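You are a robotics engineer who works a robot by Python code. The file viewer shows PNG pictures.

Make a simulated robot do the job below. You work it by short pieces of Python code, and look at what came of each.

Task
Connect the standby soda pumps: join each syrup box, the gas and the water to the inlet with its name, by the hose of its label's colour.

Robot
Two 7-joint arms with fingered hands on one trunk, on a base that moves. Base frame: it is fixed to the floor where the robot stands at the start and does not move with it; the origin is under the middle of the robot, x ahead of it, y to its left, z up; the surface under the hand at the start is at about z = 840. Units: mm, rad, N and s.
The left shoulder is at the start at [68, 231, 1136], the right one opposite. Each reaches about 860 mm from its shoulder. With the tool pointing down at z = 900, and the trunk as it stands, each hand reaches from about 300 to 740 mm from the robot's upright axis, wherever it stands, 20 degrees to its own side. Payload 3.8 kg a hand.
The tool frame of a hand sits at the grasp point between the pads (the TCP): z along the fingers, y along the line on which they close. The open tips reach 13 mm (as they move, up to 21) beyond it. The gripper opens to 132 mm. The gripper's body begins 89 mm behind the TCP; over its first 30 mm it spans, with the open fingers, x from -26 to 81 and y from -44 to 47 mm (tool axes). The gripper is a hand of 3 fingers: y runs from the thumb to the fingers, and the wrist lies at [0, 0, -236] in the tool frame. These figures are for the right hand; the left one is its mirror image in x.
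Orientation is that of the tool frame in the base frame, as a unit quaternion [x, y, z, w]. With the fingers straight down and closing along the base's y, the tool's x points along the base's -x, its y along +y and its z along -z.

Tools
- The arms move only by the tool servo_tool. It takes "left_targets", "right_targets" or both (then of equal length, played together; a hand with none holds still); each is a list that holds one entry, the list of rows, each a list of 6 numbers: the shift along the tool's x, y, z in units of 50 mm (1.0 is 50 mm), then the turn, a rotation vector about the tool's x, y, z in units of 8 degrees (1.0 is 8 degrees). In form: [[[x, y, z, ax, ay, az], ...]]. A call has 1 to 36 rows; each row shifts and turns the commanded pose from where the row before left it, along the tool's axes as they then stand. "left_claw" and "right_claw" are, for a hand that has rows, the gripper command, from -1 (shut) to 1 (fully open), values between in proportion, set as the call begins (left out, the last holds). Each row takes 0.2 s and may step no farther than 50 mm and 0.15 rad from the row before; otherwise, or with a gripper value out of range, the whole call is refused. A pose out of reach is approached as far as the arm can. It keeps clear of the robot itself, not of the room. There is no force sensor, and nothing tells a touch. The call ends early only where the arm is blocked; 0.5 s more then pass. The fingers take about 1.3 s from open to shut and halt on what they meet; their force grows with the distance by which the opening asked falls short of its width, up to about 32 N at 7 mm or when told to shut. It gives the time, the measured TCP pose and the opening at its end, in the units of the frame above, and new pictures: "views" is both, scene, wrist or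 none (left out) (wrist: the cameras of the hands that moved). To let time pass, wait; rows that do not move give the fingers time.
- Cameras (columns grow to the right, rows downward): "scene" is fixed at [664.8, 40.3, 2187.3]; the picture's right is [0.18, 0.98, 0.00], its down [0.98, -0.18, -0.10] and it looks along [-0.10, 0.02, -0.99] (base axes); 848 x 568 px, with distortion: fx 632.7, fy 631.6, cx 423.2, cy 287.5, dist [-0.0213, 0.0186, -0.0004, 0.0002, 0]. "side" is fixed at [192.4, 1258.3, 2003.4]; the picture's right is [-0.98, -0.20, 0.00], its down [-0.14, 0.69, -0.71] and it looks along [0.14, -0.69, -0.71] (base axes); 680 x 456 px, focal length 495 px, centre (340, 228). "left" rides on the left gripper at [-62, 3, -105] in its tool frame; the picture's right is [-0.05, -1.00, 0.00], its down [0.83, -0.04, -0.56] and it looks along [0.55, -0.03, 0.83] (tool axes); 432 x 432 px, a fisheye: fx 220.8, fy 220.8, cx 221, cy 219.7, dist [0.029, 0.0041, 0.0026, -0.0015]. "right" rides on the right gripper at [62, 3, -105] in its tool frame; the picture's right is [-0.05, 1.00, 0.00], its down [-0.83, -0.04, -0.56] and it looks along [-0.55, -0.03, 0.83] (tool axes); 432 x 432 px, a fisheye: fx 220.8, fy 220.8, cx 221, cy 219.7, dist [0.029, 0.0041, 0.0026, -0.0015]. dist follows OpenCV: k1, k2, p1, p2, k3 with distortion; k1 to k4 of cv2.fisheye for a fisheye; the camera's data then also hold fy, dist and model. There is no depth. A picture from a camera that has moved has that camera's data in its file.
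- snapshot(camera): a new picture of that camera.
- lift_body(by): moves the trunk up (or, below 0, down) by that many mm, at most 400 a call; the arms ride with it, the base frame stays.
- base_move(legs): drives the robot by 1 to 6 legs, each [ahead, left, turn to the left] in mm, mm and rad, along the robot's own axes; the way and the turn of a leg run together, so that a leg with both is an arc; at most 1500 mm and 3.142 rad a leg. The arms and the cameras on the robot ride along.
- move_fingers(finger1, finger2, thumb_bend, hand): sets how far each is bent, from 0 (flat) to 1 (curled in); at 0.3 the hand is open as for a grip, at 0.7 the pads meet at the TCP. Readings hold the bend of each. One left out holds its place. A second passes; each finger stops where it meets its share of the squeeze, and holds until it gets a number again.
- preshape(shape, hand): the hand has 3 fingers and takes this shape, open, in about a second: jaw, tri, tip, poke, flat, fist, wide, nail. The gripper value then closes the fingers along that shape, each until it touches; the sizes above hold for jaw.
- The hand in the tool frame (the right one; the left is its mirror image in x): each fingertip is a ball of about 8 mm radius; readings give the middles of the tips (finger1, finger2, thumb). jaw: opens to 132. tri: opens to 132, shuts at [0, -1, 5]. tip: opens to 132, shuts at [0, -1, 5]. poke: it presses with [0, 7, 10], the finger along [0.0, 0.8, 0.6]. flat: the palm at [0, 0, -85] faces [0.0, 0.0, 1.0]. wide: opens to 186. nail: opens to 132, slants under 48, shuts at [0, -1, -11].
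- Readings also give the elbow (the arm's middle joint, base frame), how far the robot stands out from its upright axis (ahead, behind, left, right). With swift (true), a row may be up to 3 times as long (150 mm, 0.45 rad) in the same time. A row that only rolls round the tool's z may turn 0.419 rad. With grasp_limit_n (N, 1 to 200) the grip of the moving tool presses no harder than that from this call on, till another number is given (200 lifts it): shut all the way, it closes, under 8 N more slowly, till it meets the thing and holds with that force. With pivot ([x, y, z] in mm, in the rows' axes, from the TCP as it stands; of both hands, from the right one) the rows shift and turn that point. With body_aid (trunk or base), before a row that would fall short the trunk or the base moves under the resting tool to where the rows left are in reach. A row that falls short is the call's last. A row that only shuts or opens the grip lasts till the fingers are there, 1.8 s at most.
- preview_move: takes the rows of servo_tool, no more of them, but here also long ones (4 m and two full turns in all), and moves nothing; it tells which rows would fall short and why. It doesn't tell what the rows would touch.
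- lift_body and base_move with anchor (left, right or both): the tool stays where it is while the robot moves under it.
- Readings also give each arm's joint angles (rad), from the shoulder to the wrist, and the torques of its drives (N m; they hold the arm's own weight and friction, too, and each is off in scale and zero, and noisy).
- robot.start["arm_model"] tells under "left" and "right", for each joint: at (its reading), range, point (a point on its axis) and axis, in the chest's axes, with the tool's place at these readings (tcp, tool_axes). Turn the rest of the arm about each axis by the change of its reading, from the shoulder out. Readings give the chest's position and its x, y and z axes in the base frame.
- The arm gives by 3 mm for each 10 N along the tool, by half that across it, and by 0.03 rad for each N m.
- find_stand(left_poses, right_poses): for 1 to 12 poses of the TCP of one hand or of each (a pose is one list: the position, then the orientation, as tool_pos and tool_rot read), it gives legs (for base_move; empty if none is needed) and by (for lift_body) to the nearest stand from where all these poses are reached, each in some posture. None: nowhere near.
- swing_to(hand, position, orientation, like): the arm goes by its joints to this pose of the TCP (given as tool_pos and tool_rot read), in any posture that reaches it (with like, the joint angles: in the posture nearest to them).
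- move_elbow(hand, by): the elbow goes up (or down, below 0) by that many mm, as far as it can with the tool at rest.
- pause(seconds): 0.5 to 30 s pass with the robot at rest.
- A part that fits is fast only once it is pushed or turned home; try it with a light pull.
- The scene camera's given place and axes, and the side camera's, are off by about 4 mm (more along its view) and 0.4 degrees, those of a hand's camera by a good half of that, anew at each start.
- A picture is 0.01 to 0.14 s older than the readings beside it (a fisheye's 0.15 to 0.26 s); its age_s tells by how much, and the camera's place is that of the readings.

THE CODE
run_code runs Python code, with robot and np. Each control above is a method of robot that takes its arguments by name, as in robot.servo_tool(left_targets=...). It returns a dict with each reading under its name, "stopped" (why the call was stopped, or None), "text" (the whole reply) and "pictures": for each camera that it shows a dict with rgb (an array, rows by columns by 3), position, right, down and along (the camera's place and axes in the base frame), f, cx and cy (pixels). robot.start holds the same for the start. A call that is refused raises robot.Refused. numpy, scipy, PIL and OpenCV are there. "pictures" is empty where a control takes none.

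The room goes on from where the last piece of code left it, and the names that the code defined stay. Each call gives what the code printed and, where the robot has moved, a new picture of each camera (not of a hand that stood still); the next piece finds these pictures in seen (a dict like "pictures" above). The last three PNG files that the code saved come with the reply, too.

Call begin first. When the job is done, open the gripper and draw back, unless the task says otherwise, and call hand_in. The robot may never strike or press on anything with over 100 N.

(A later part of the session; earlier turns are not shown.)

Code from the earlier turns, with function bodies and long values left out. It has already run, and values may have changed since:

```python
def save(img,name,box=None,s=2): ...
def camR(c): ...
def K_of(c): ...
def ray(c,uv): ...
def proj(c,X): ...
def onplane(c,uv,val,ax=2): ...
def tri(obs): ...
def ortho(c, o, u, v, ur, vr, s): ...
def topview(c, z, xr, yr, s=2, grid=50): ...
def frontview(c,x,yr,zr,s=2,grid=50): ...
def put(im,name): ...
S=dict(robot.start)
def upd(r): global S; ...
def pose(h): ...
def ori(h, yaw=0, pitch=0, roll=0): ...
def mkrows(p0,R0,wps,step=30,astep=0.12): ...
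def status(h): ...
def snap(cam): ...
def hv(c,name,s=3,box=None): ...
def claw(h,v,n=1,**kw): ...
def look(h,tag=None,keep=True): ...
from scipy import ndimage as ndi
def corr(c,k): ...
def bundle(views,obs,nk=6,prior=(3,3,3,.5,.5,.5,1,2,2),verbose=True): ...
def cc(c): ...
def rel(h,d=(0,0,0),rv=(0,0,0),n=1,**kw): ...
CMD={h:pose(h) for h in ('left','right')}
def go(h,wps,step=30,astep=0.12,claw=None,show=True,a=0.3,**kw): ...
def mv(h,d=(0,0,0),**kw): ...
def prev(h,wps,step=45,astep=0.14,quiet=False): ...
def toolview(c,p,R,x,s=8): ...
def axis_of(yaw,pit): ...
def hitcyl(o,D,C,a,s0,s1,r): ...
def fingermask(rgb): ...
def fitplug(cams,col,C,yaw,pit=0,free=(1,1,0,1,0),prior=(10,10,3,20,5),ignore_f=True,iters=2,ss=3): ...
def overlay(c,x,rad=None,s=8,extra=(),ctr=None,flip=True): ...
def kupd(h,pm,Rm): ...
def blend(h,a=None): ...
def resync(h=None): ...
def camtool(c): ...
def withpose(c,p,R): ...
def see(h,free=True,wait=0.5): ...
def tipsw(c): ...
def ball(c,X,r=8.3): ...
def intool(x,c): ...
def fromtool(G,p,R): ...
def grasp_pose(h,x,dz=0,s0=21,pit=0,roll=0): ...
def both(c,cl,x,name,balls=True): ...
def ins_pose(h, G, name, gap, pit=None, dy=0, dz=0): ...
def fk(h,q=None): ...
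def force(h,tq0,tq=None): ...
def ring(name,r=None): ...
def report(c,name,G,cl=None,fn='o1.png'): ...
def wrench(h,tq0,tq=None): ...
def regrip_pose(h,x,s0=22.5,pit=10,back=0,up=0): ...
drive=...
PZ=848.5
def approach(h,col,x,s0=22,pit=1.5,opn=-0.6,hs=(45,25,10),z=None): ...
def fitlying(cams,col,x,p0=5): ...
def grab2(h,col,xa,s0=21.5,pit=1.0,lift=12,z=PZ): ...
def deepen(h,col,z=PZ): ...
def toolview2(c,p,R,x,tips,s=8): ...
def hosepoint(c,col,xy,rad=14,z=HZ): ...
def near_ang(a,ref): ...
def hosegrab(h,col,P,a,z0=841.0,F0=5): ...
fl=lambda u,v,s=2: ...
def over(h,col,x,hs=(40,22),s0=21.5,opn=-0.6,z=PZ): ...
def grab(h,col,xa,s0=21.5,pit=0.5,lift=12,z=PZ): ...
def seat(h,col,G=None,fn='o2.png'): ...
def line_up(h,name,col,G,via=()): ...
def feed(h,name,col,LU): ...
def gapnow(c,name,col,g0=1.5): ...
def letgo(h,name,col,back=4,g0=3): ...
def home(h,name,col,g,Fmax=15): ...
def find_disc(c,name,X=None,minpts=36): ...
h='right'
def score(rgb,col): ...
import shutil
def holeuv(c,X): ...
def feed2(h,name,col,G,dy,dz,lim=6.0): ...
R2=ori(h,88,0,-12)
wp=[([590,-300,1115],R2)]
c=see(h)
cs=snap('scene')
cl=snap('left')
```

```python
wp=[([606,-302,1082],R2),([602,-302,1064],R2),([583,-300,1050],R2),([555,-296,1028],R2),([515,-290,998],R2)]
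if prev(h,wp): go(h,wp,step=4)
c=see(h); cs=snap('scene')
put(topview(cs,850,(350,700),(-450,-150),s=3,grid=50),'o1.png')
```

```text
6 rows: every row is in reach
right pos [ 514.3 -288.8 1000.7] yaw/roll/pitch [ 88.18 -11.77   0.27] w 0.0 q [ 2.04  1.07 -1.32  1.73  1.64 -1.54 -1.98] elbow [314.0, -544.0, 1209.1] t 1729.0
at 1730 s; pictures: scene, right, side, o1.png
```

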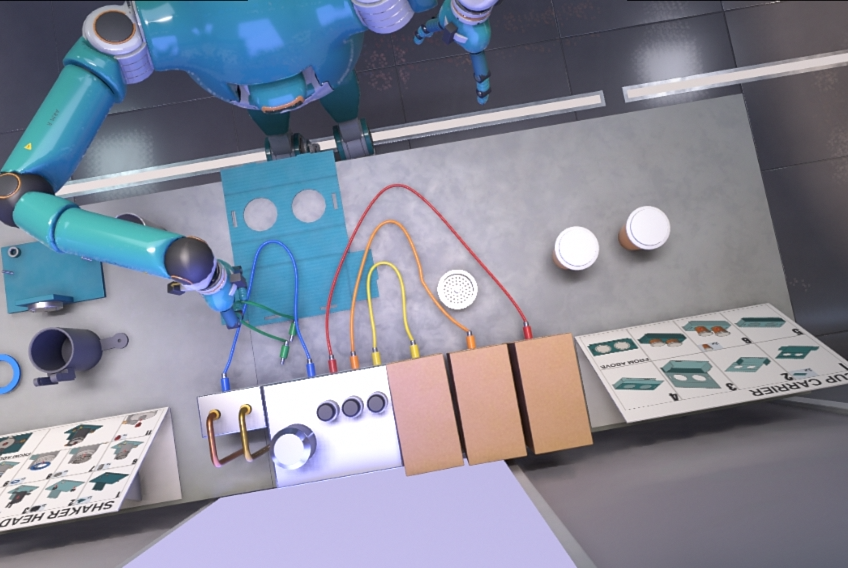

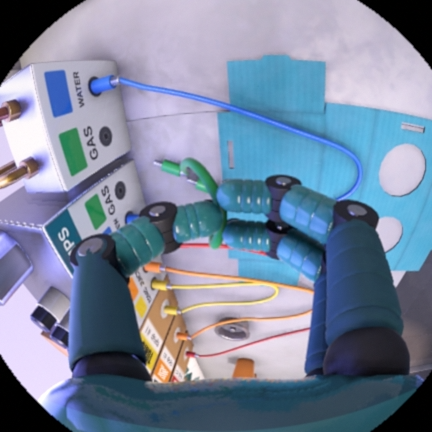

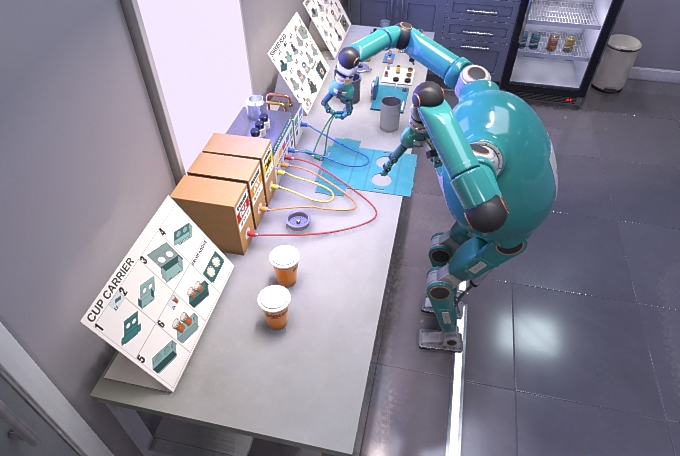

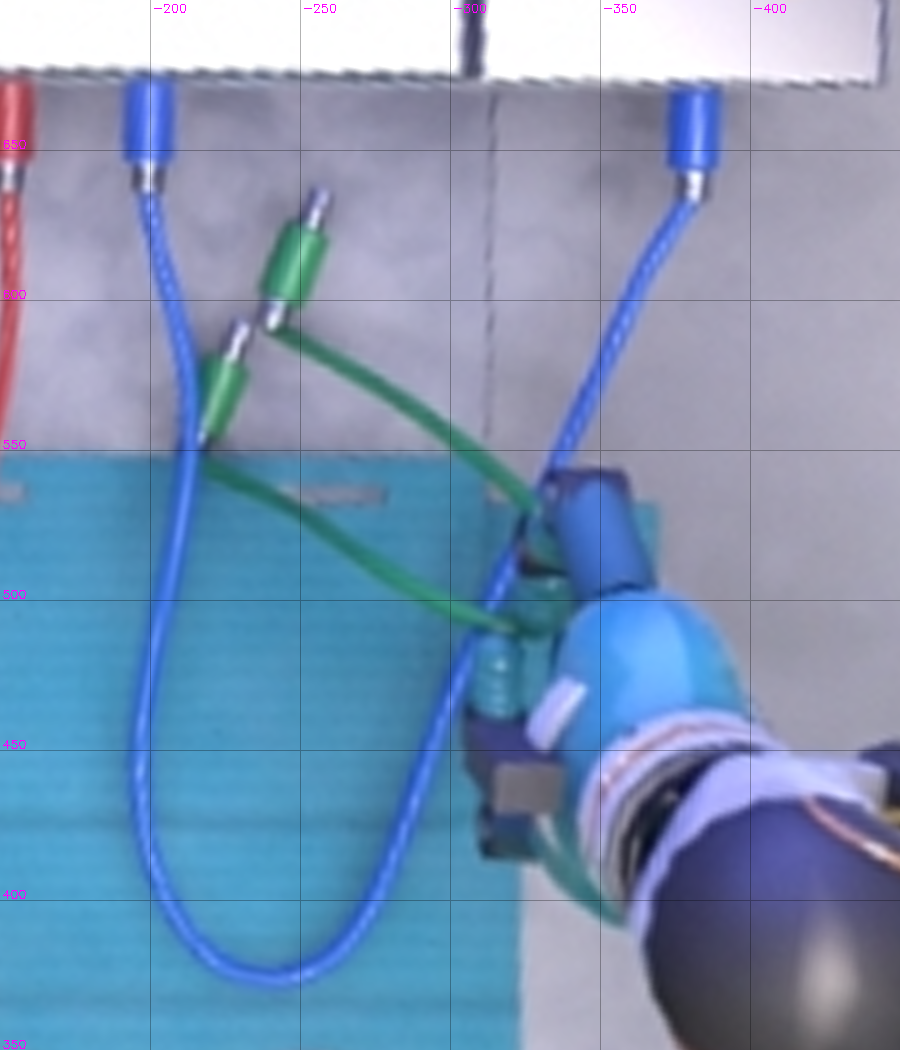

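```python
wp=[([480,-295,970],ori(h,72,0,-10)),([445,-285,935],ori(h,62,0,-6))]
if prev(h,wp): go(h,wp,step=4,astep=0.04)
c=see(h); cs=snap('scene')
put(topview(cs,850,(350,700),(-450,-150),s=3,grid=50),'o1.png')
```

```text
5 rows: every row is in reach
right pos [ 443.2 -283.9  935.5] yaw/roll/pitch [61.81 -6.02  0.01] w 0.0 q [ 2.01  1.09 -1.41  1.95  1.66 -1.5  -1.35] elbow [313.8, -549.4, 1190.9] t 1735.2
at 1736 s; pictures: scene, right, side, o1.png
```

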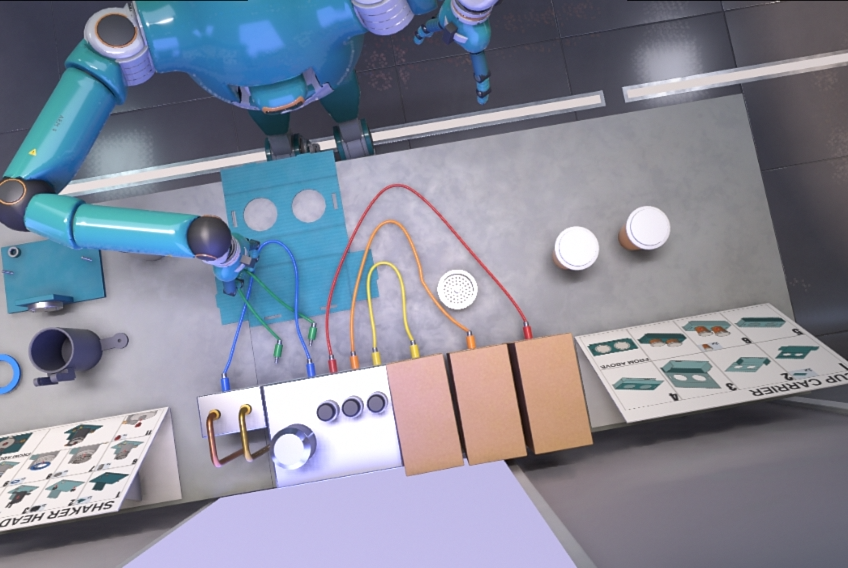

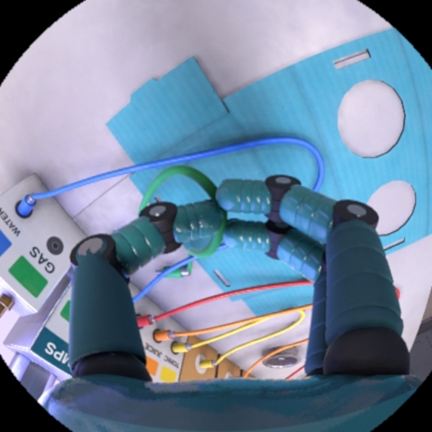

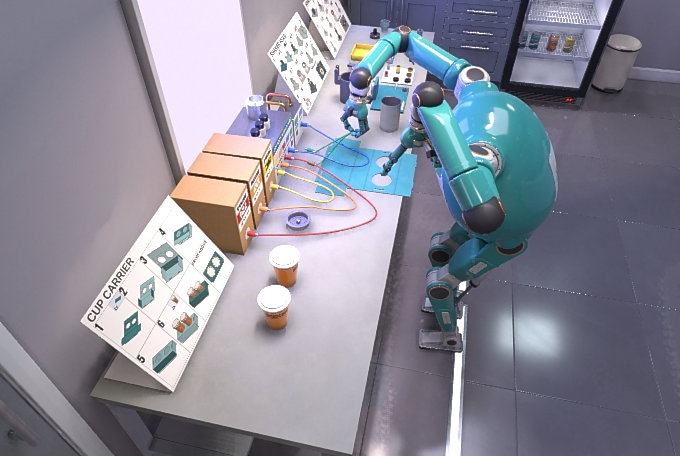

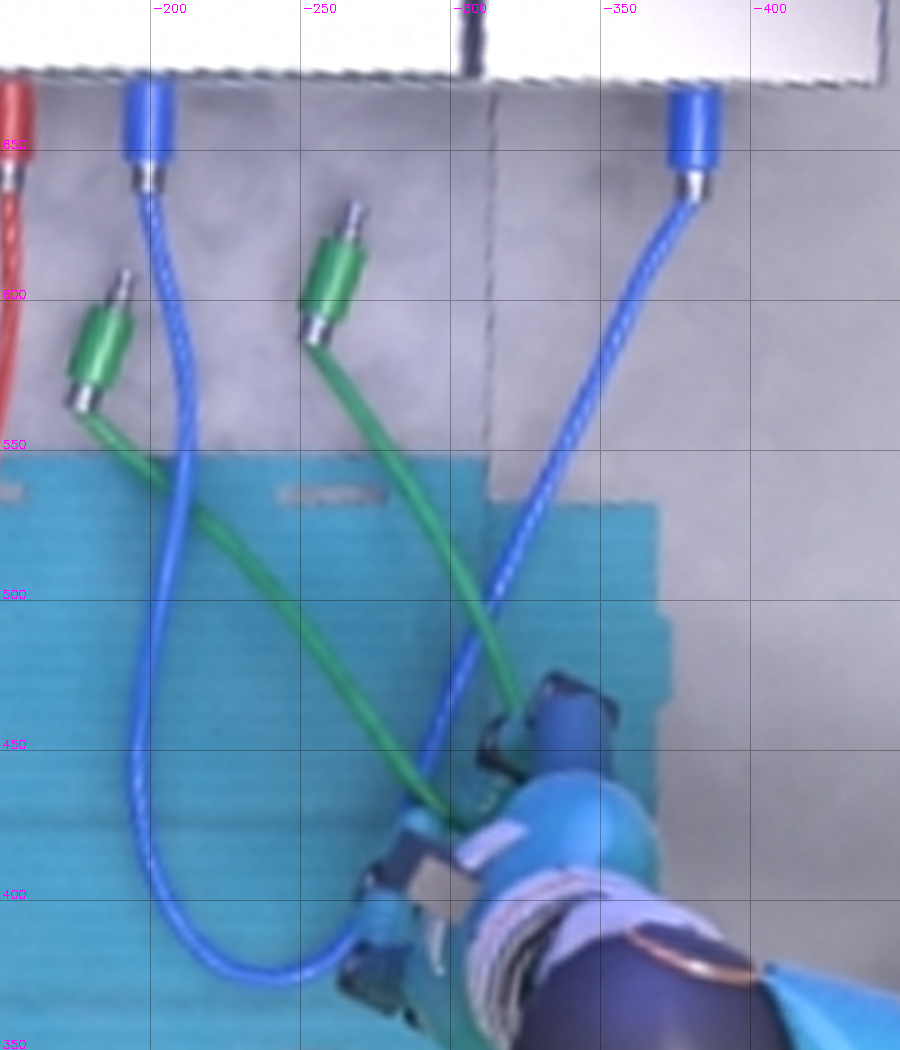

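```python
wp=[([440,-335,935],ori(h,58,0,-6))]
if prev(h,wp): go(h,wp,step=4,astep=0.04)
c=see(h); cs=snap('scene')
put(topview(cs,850,(350,700),(-450,-150),s=3,grid=50),'o1.png')
```

```text
2 rows: every row is in reach
right pos [ 440.  -334.3  934.1] yaw/roll/pitch [58.1  -5.96  0.1 ] w 0.0 q [ 1.97  1.23 -1.4   2.01  1.67 -1.5  -1.37] elbow [285.0, -590.2, 1194.5] t 1738.7
at 1739 s; pictures: scene, right, side, o1.png
```

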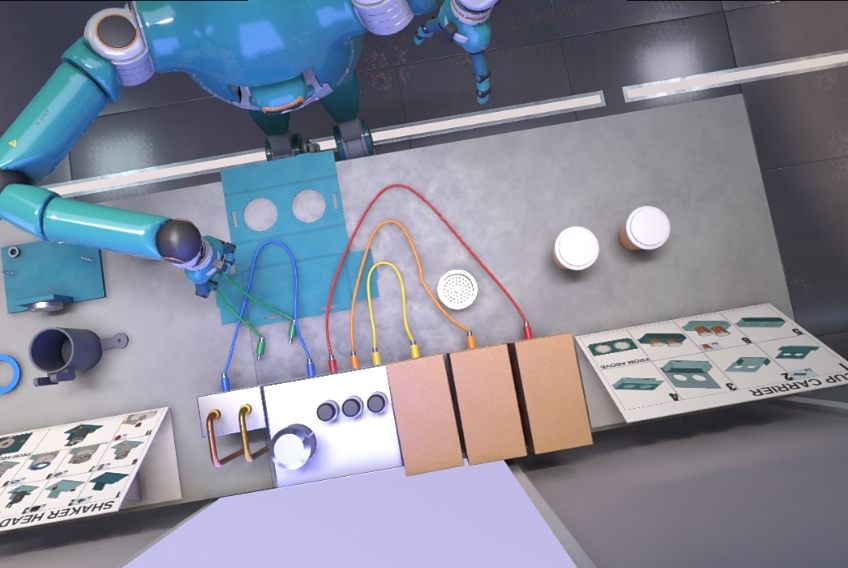

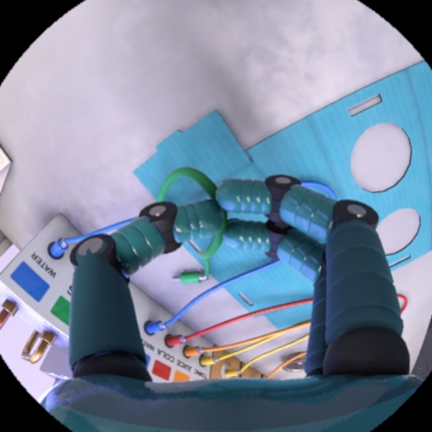

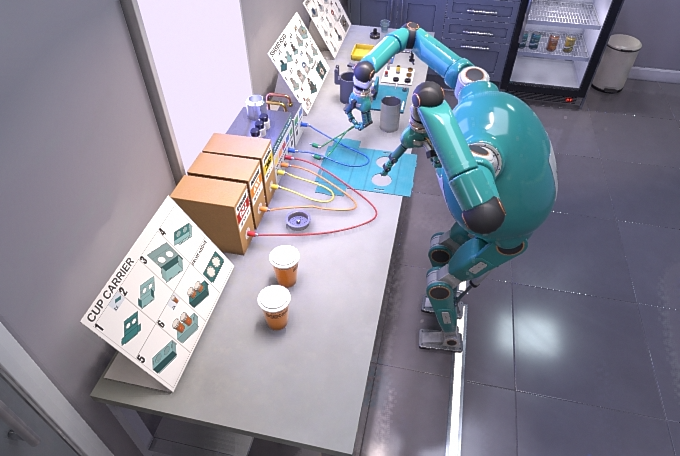

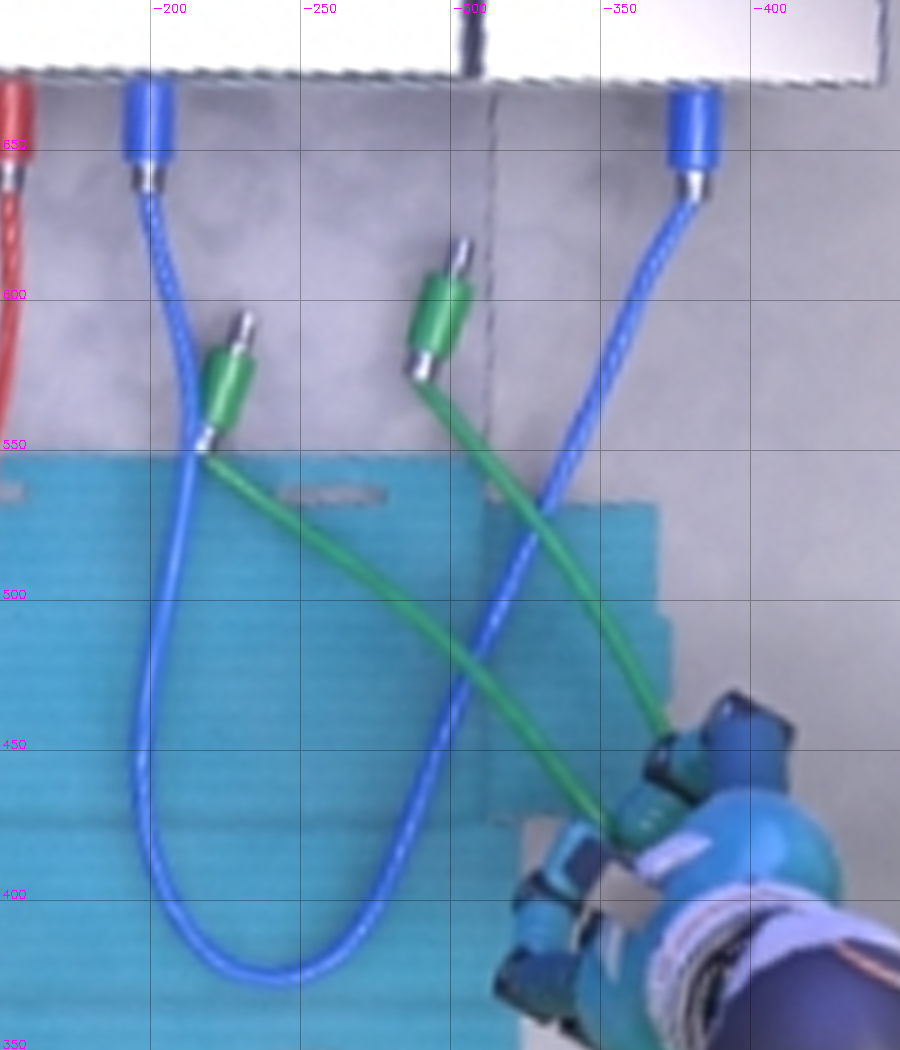

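```python
wp=[([490,-335,1010],ori(h,70,0,-10)),([545,-325,1075],ori(h,80,0,-12)),([565,-325,1095],ori(h,80,0,-12)),([620,-328,1090],ori(h,80,0,-12))]
if prev(h,wp): go(h,wp,step=4,astep=0.04)
upd(robot.pause(seconds=8))
c=see(h); cs=snap('scene'); print(c['tips'])
put(topview(cs,880,(450,700),(-450,-150),s=3,grid=50),'o1.png')
```

```text
8 rows: every row is in reach
right pos [ 622.2 -327.6 1088.5] yaw/roll/pitch [ 80.14 -11.91  -0.11] w 0.0 q [ 2.19  0.88 -1.33  1.04  1.64 -1.7  -2.31] elbow [333.4, -480.3, 1239.0] t 1753.5
[[ 12.4   5.1 -11.1]
 [-12.3   6.  -10.6]
 [  0.4 -10.3 -11.6]]
at 1762 s; pictures: scene, right, side, o1.png
```

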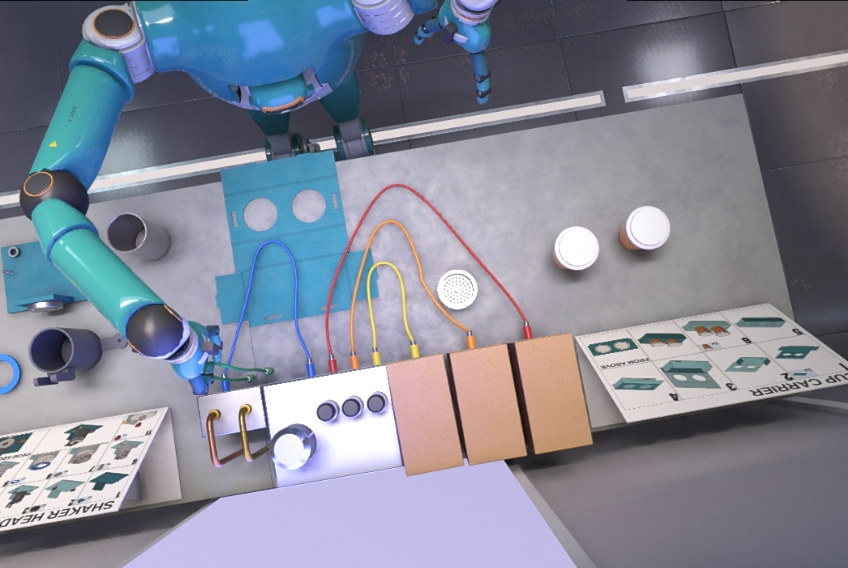

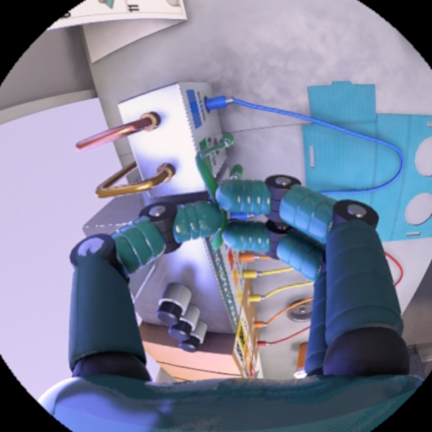

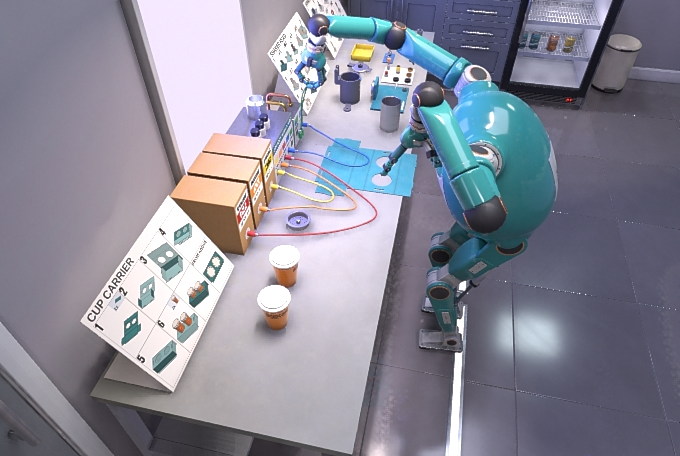

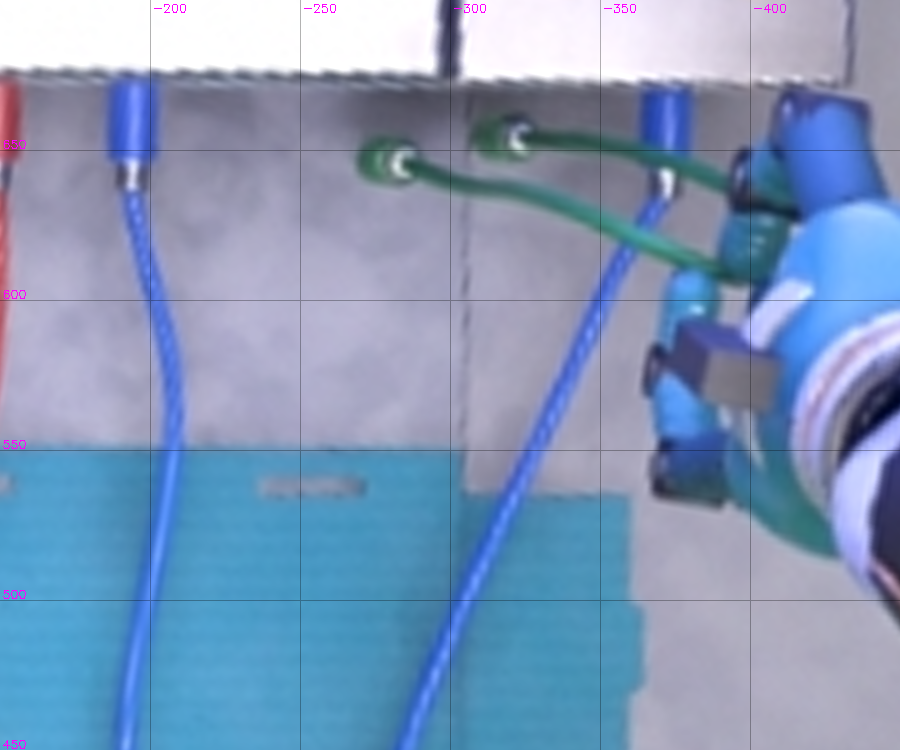

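```python
R2=ori(h,80,0,-12)
wp=[([619,-328,1064],R2),([600,-326,1050],R2),([572,-323,1028],R2),([532,-322,998],R2),([490,-335,965],ori(h,68,0,-8))]
if prev(h,wp): go(h,wp,step=4,astep=0.04)
c=see(h); cs=snap('scene')
put(topview(cs,850,(350,700),(-450,-150),s=3,grid=50),'o1.png')
```

```text
7 rows: every row is in reach
right pos [ 487.9 -336.5  964.6] yaw/roll/pitch [68.18 -8.02 -0.02] w 0.0 q [ 2.    1.18 -1.36  1.83  1.66 -1.54 -1.66] elbow [298.7, -576.0, 1198.3] t 1773.1
at 1774 s; pictures: scene, right, side, o1.png
```

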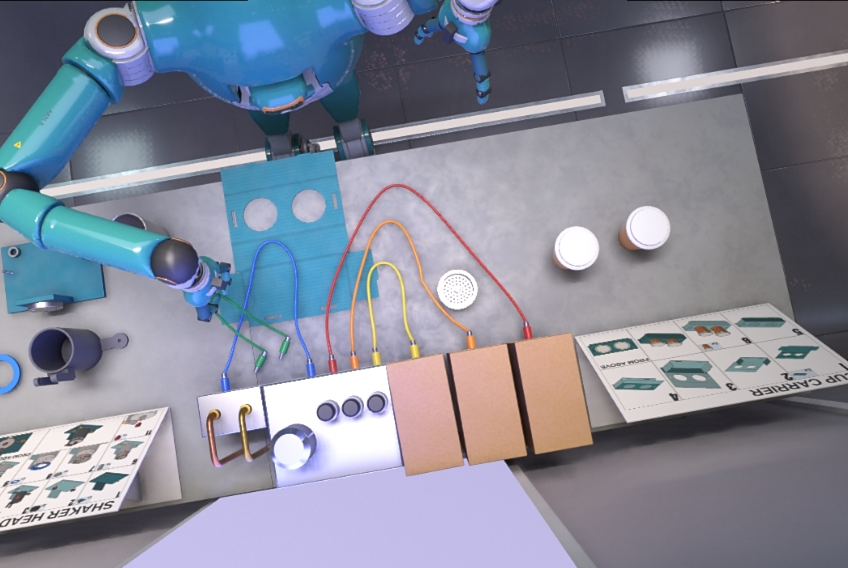

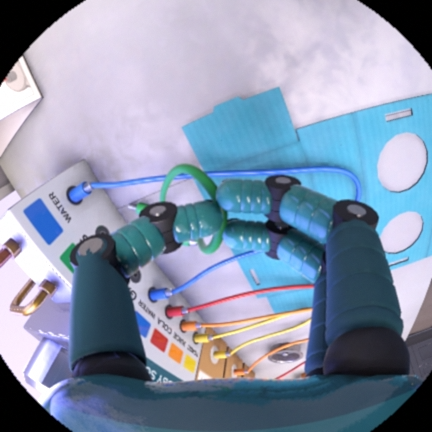

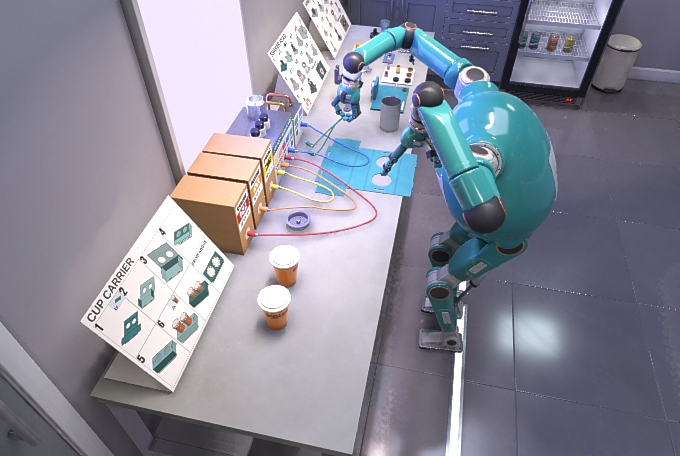

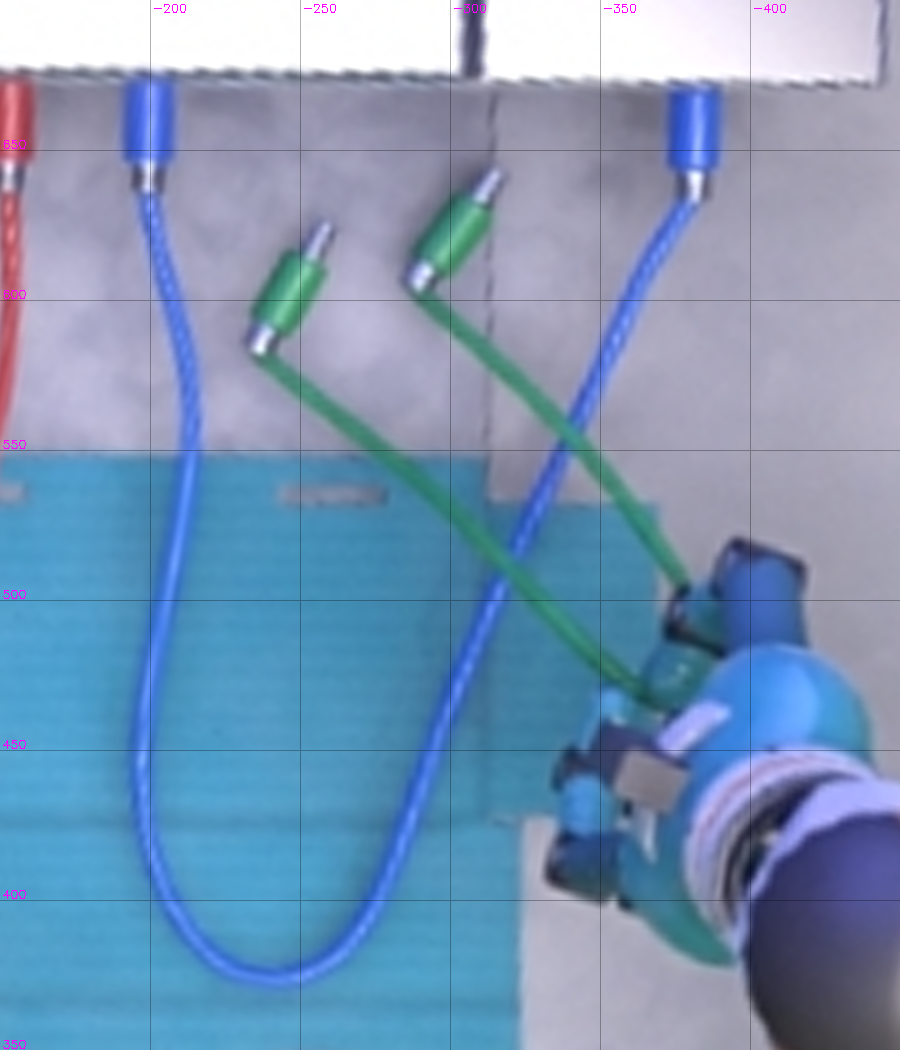

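```python
wp=[([448,-312,930],ori(h,70,0,-6)),([408,-280,888],ori(h,74,0,-3)),([393,-262,858],ori(h,78,0,0))]
if prev(h,wp): go(h,wp,step=4,astep=0.04)
c=see(h); cs=snap('scene')
put(topview(cs,850,(350,700),(-450,-150),s=3,grid=50),'o1.png')
```

```text
5 rows: every row is in reach
right pos [ 392.7 -260.3  859.7] yaw/roll/pitch [77.98  0.25  0.06] w 0.0 q [ 1.85  1.03 -1.44  2.05  1.59 -1.39 -1.5 ] elbow [321.6, -549.1, 1150.2] t 1782.9
at 1784 s; pictures: scene, right, side, o1.png
```

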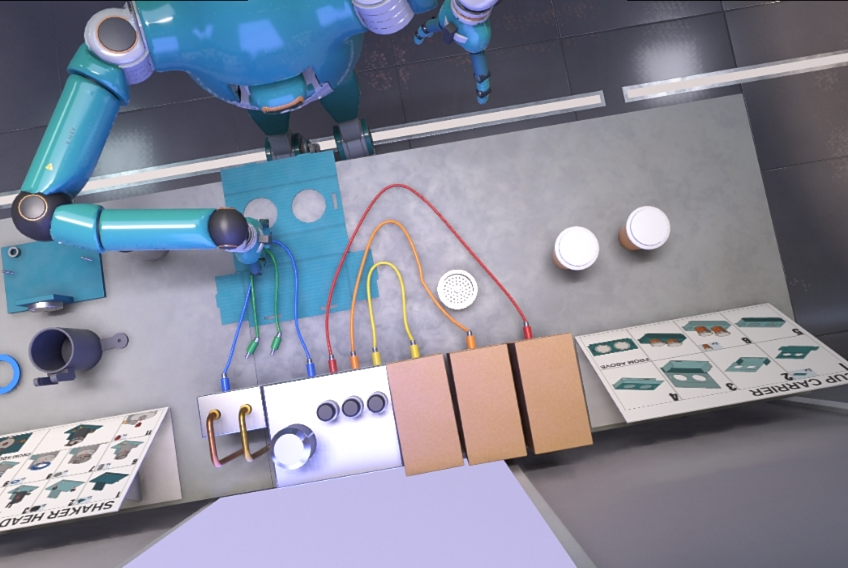

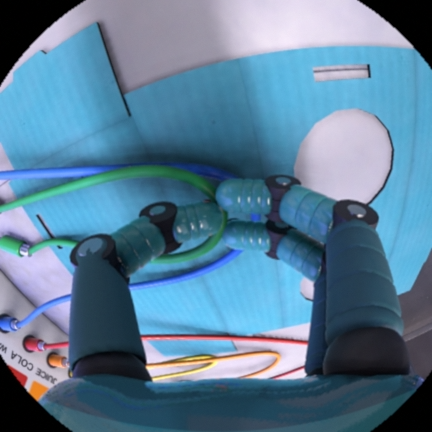

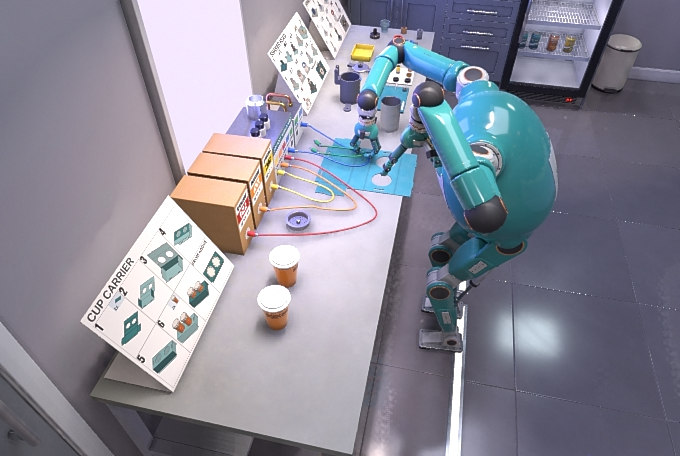

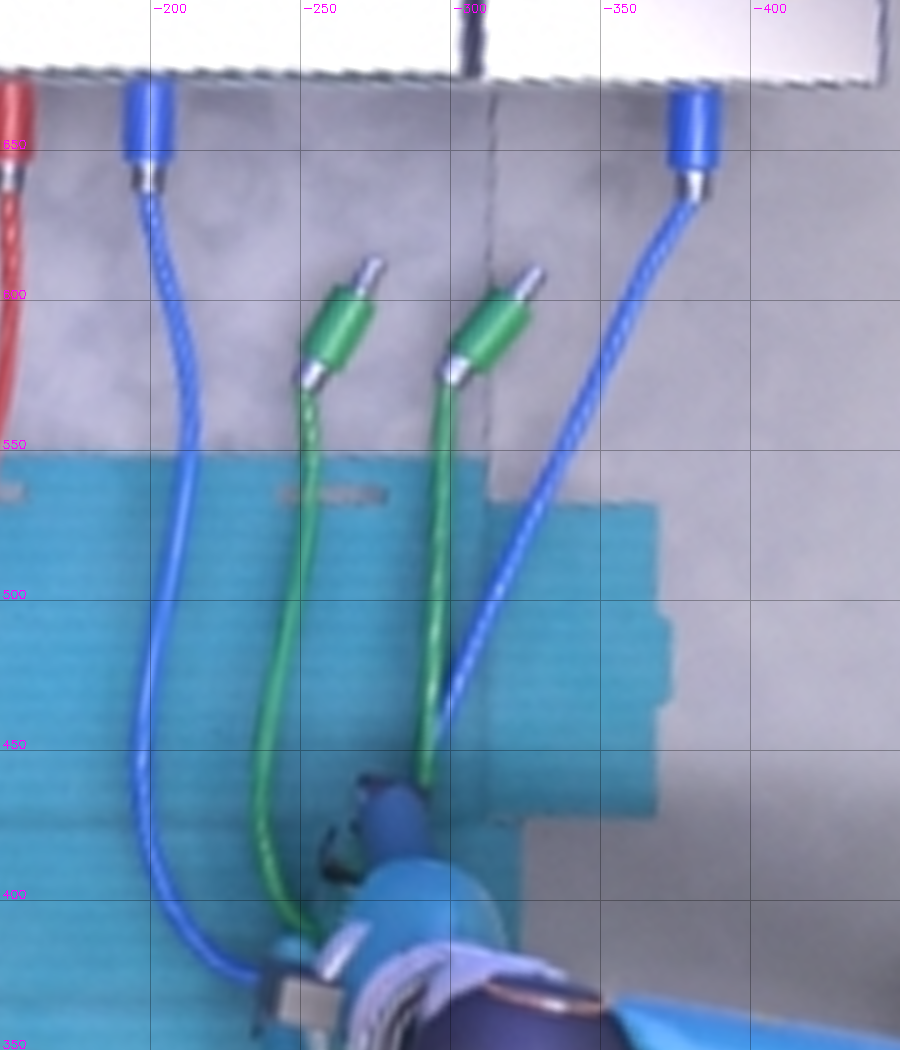

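```python
go(h,[([394,-245,854],ori(h,76,0,0))],step=4,astep=0.04,show=False)
claw(h,-0.66,n=4); mv(h,(0,0,20),step=6,show=False); mv(h,(20,0,70),step=15,show=False)
go(h,[([480,-260,960],ori(h,0,0))],step=20,show=False)
upd(robot.preshape(shape='jaw',hand=h)); claw(h,-0.65,n=3)
drive([[38,0,-0.006]])
go(h,[([565,-275,930],ori(h,-30,0))],step=15)
c=see(h); put(topview(c,PZ,(520,680),(-380,-180),s=5,grid=10),'o1.png')
```

```text
right w 22.6 bend [0.69, 0.69, 0.52] tips [[11.5, 19.1, -10.5], [-12.3, 19.5, -11.0], [0.0, -20.8, -11.5]]
right w 22.4 bend [0.64, 0.63, 0.64] tips [[12.7, 19.0, 5.5], [-11.8, 20.1, 4.8], [-0.2, -21.3, 4.9]]
base [2.1, -151.6, 0.003] chest [35.1, -151.9, 1112.9]
right pos [ 565.2 -275.2  930.7] yaw/roll/pitch [-29.8   -0.09  -0.33] w 22.3 q [ 2.01  0.92 -1.46  1.47  1.78 -1.5  -0.07] elbow [377.0, -507.3, 1185.8] t 1799.2
at 1800 s; pictures: scene, right, left, side, o1.png
```

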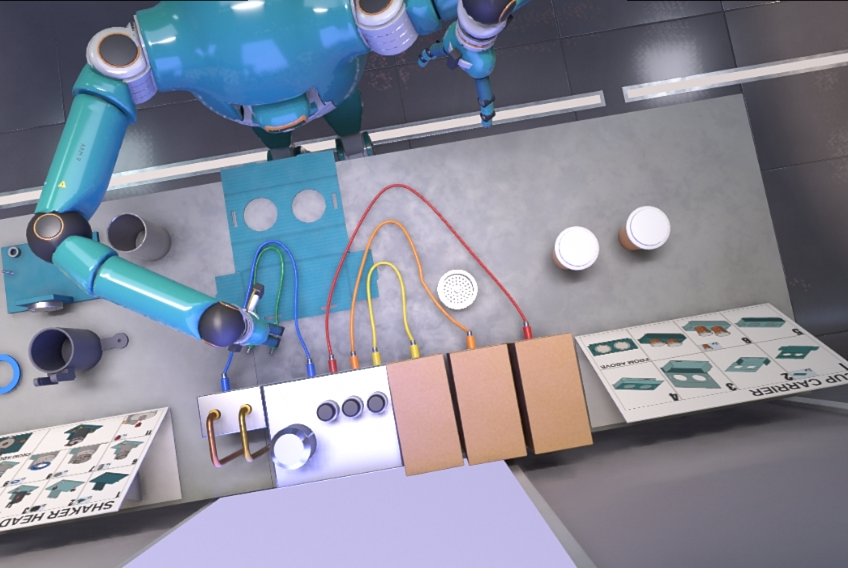

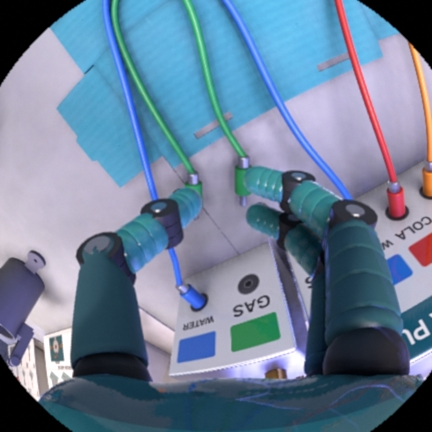

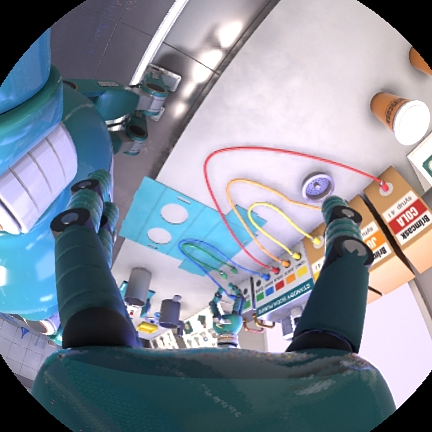

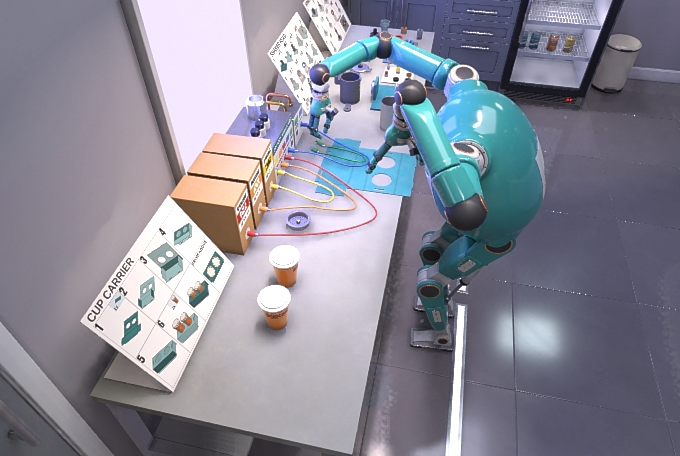

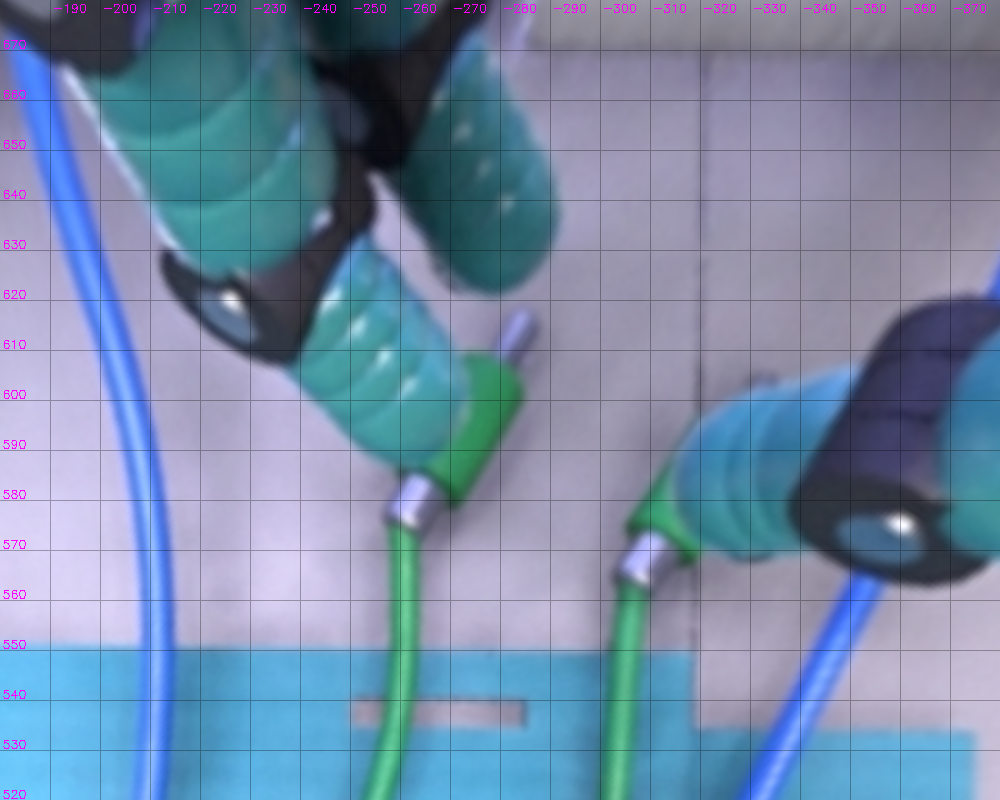

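```python
wp=[([585,-262,915],ori(h,58,15))]
if prev(h,wp):
    go(h,wp,step=15,show=False); c1=see(h)
    x1=fitplug([c1],'green',[594,-271,PZ],-31,0); print(x1)
    go(h,[([582,-264,915],ori(h,-31,0))],step=15,show=False)
    xa=over(h,'green',x1,opn=-0.66)
    c0=see(h); x0=fitplug([c0],'green',np.r_[xa[:2],PZ],xa[3],0); print(x0)
    x1=fitplug([c1],'green',x1[:3],x0[3],0,free=(1,1,0,0,1),prior=(10,10,5,20,15)); print(x1)
    put(overlay(c1,x1,ctr=x1[:3]),'o2.png')
```

```text
12 rows: every row is in reach
[ 593.4  -271.2   848.5   -31.38    0.  ]
40 [ 591.14 -271.93  851.21  -32.04  -10.85]
22 [ 591.3  -271.68  850.59  -31.2    -9.83]
[ 593.23 -272.89  848.5   -31.5     0.  ]
[ 593.43 -271.21  848.5   -31.5     0.33]
at 1809 s; pictures: scene, right, side, o1.png, o2.png
```

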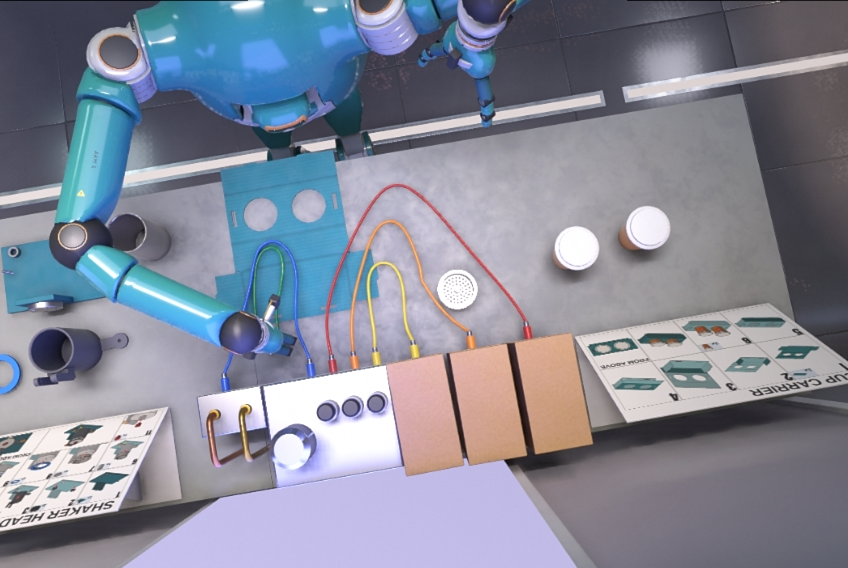

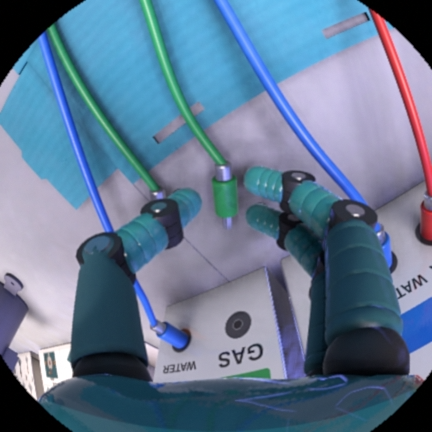

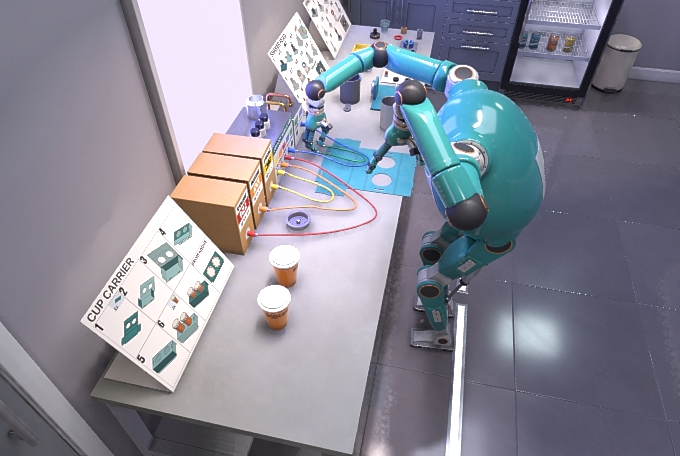

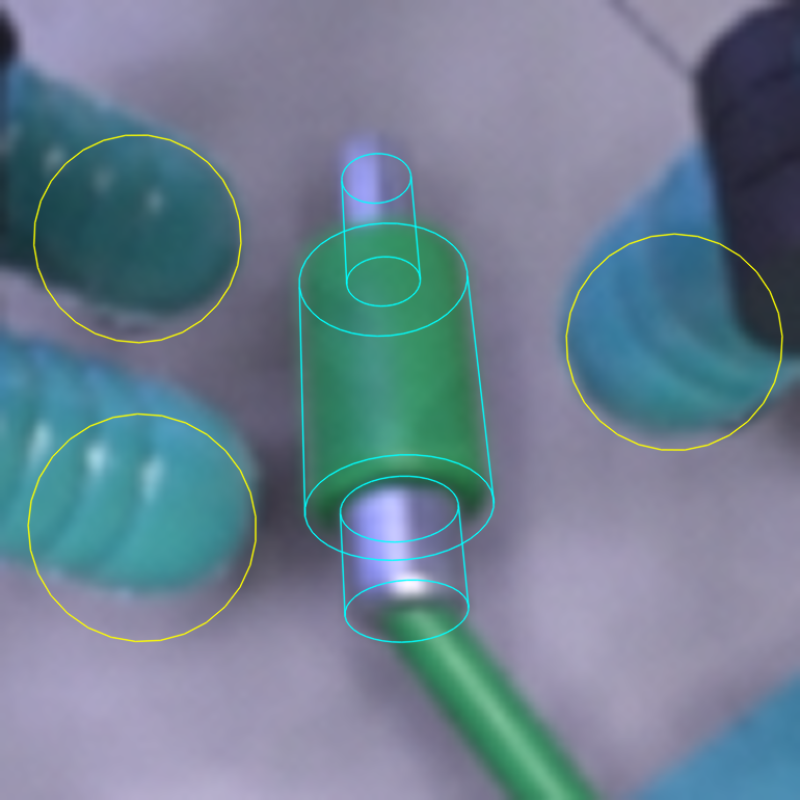

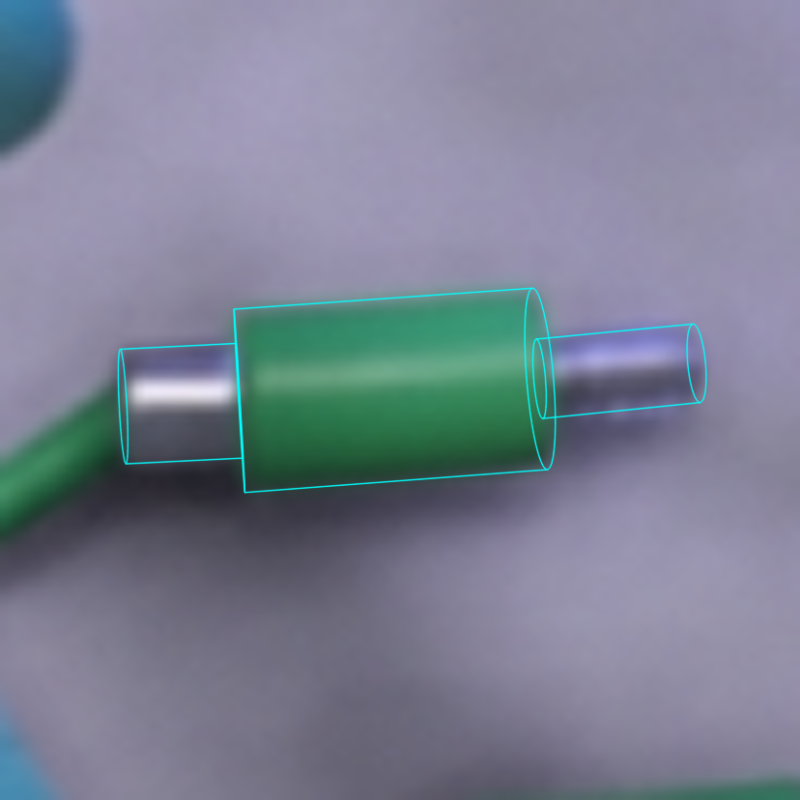

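```python
_score3=score
def score(rgb,col):
    if col=='green':
        f=rgb.astype(float); m=f.max(2)+20; R,Gc,B=f[...,0],f[...,1],f[...,2]
        s=np.clip(((Gc-np.maximum(R,B))/m-0.02)/0.14,0,1)
        cl=ndi.grey_closing(s,size=(7,7)); return np.maximum(s,cl*((Gc-R)/m>0.18)*(Gc>B-8))
    return _score3(rgb,col)
print(fitlying([c0],'green',x0), fitplug([c0],'green',x0[:3],x0[3],0))
G=grab(h,'green',x0); shutil.copy('o2.png','o3.png')
if abs(S[h+'_fingertips'][2][1])>11:
    p,R=CMD[h]
    LU=line_up(h,'GAS','green',G,via=[([p[0],p[1],897],R)])
    print(LU[:3])
```

```text
[ 591.72 -271.88  850.24  -31.09   -8.17] [ 593.23 -272.86  848.5   -31.41    0.  ]
down -1 F [ 0.39  0.6  -5.2 ] z 855.3
right w 10.0 bend [0.68, 0.67, 0.66] tips [[12.2, 12.5, 4.8], [-11.8, 12.9, 5.3], [0.2, -15.0, 3.9]]
right w 8.8 bend [0.68, 0.67, 0.67] tips [[11.8, 11.4, 4.7], [-11.8, 12.9, 5.3], [-0.3, -14.5, 4.0]]
seat [-7.48 -0.65  6.19] yaw in hand 3.6 pitch used/free 1.1 -7.4 tips y [ 11.4  12.9 -14.5]
seat [-7.79 -0.79  6.19] yaw in hand -1.3 pitch used/free 0.7 -7.2 tips y [ 11.4  12.9 -14.5]
24 [0.   0.21 0.62] 11.9
19 [0.   0.48 1.11] 11.9
14 [0.   0.38 1.84] 11.9
((array([-7.79, -0.79,  6.19]), array([-1.  ,  0.02, -0.01])), np.float64(0.5275866304956537), np.float64(0.4767437679702766))
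at 1827 s; pictures: scene, right, side, o3.png, o2.png, o1.png
```

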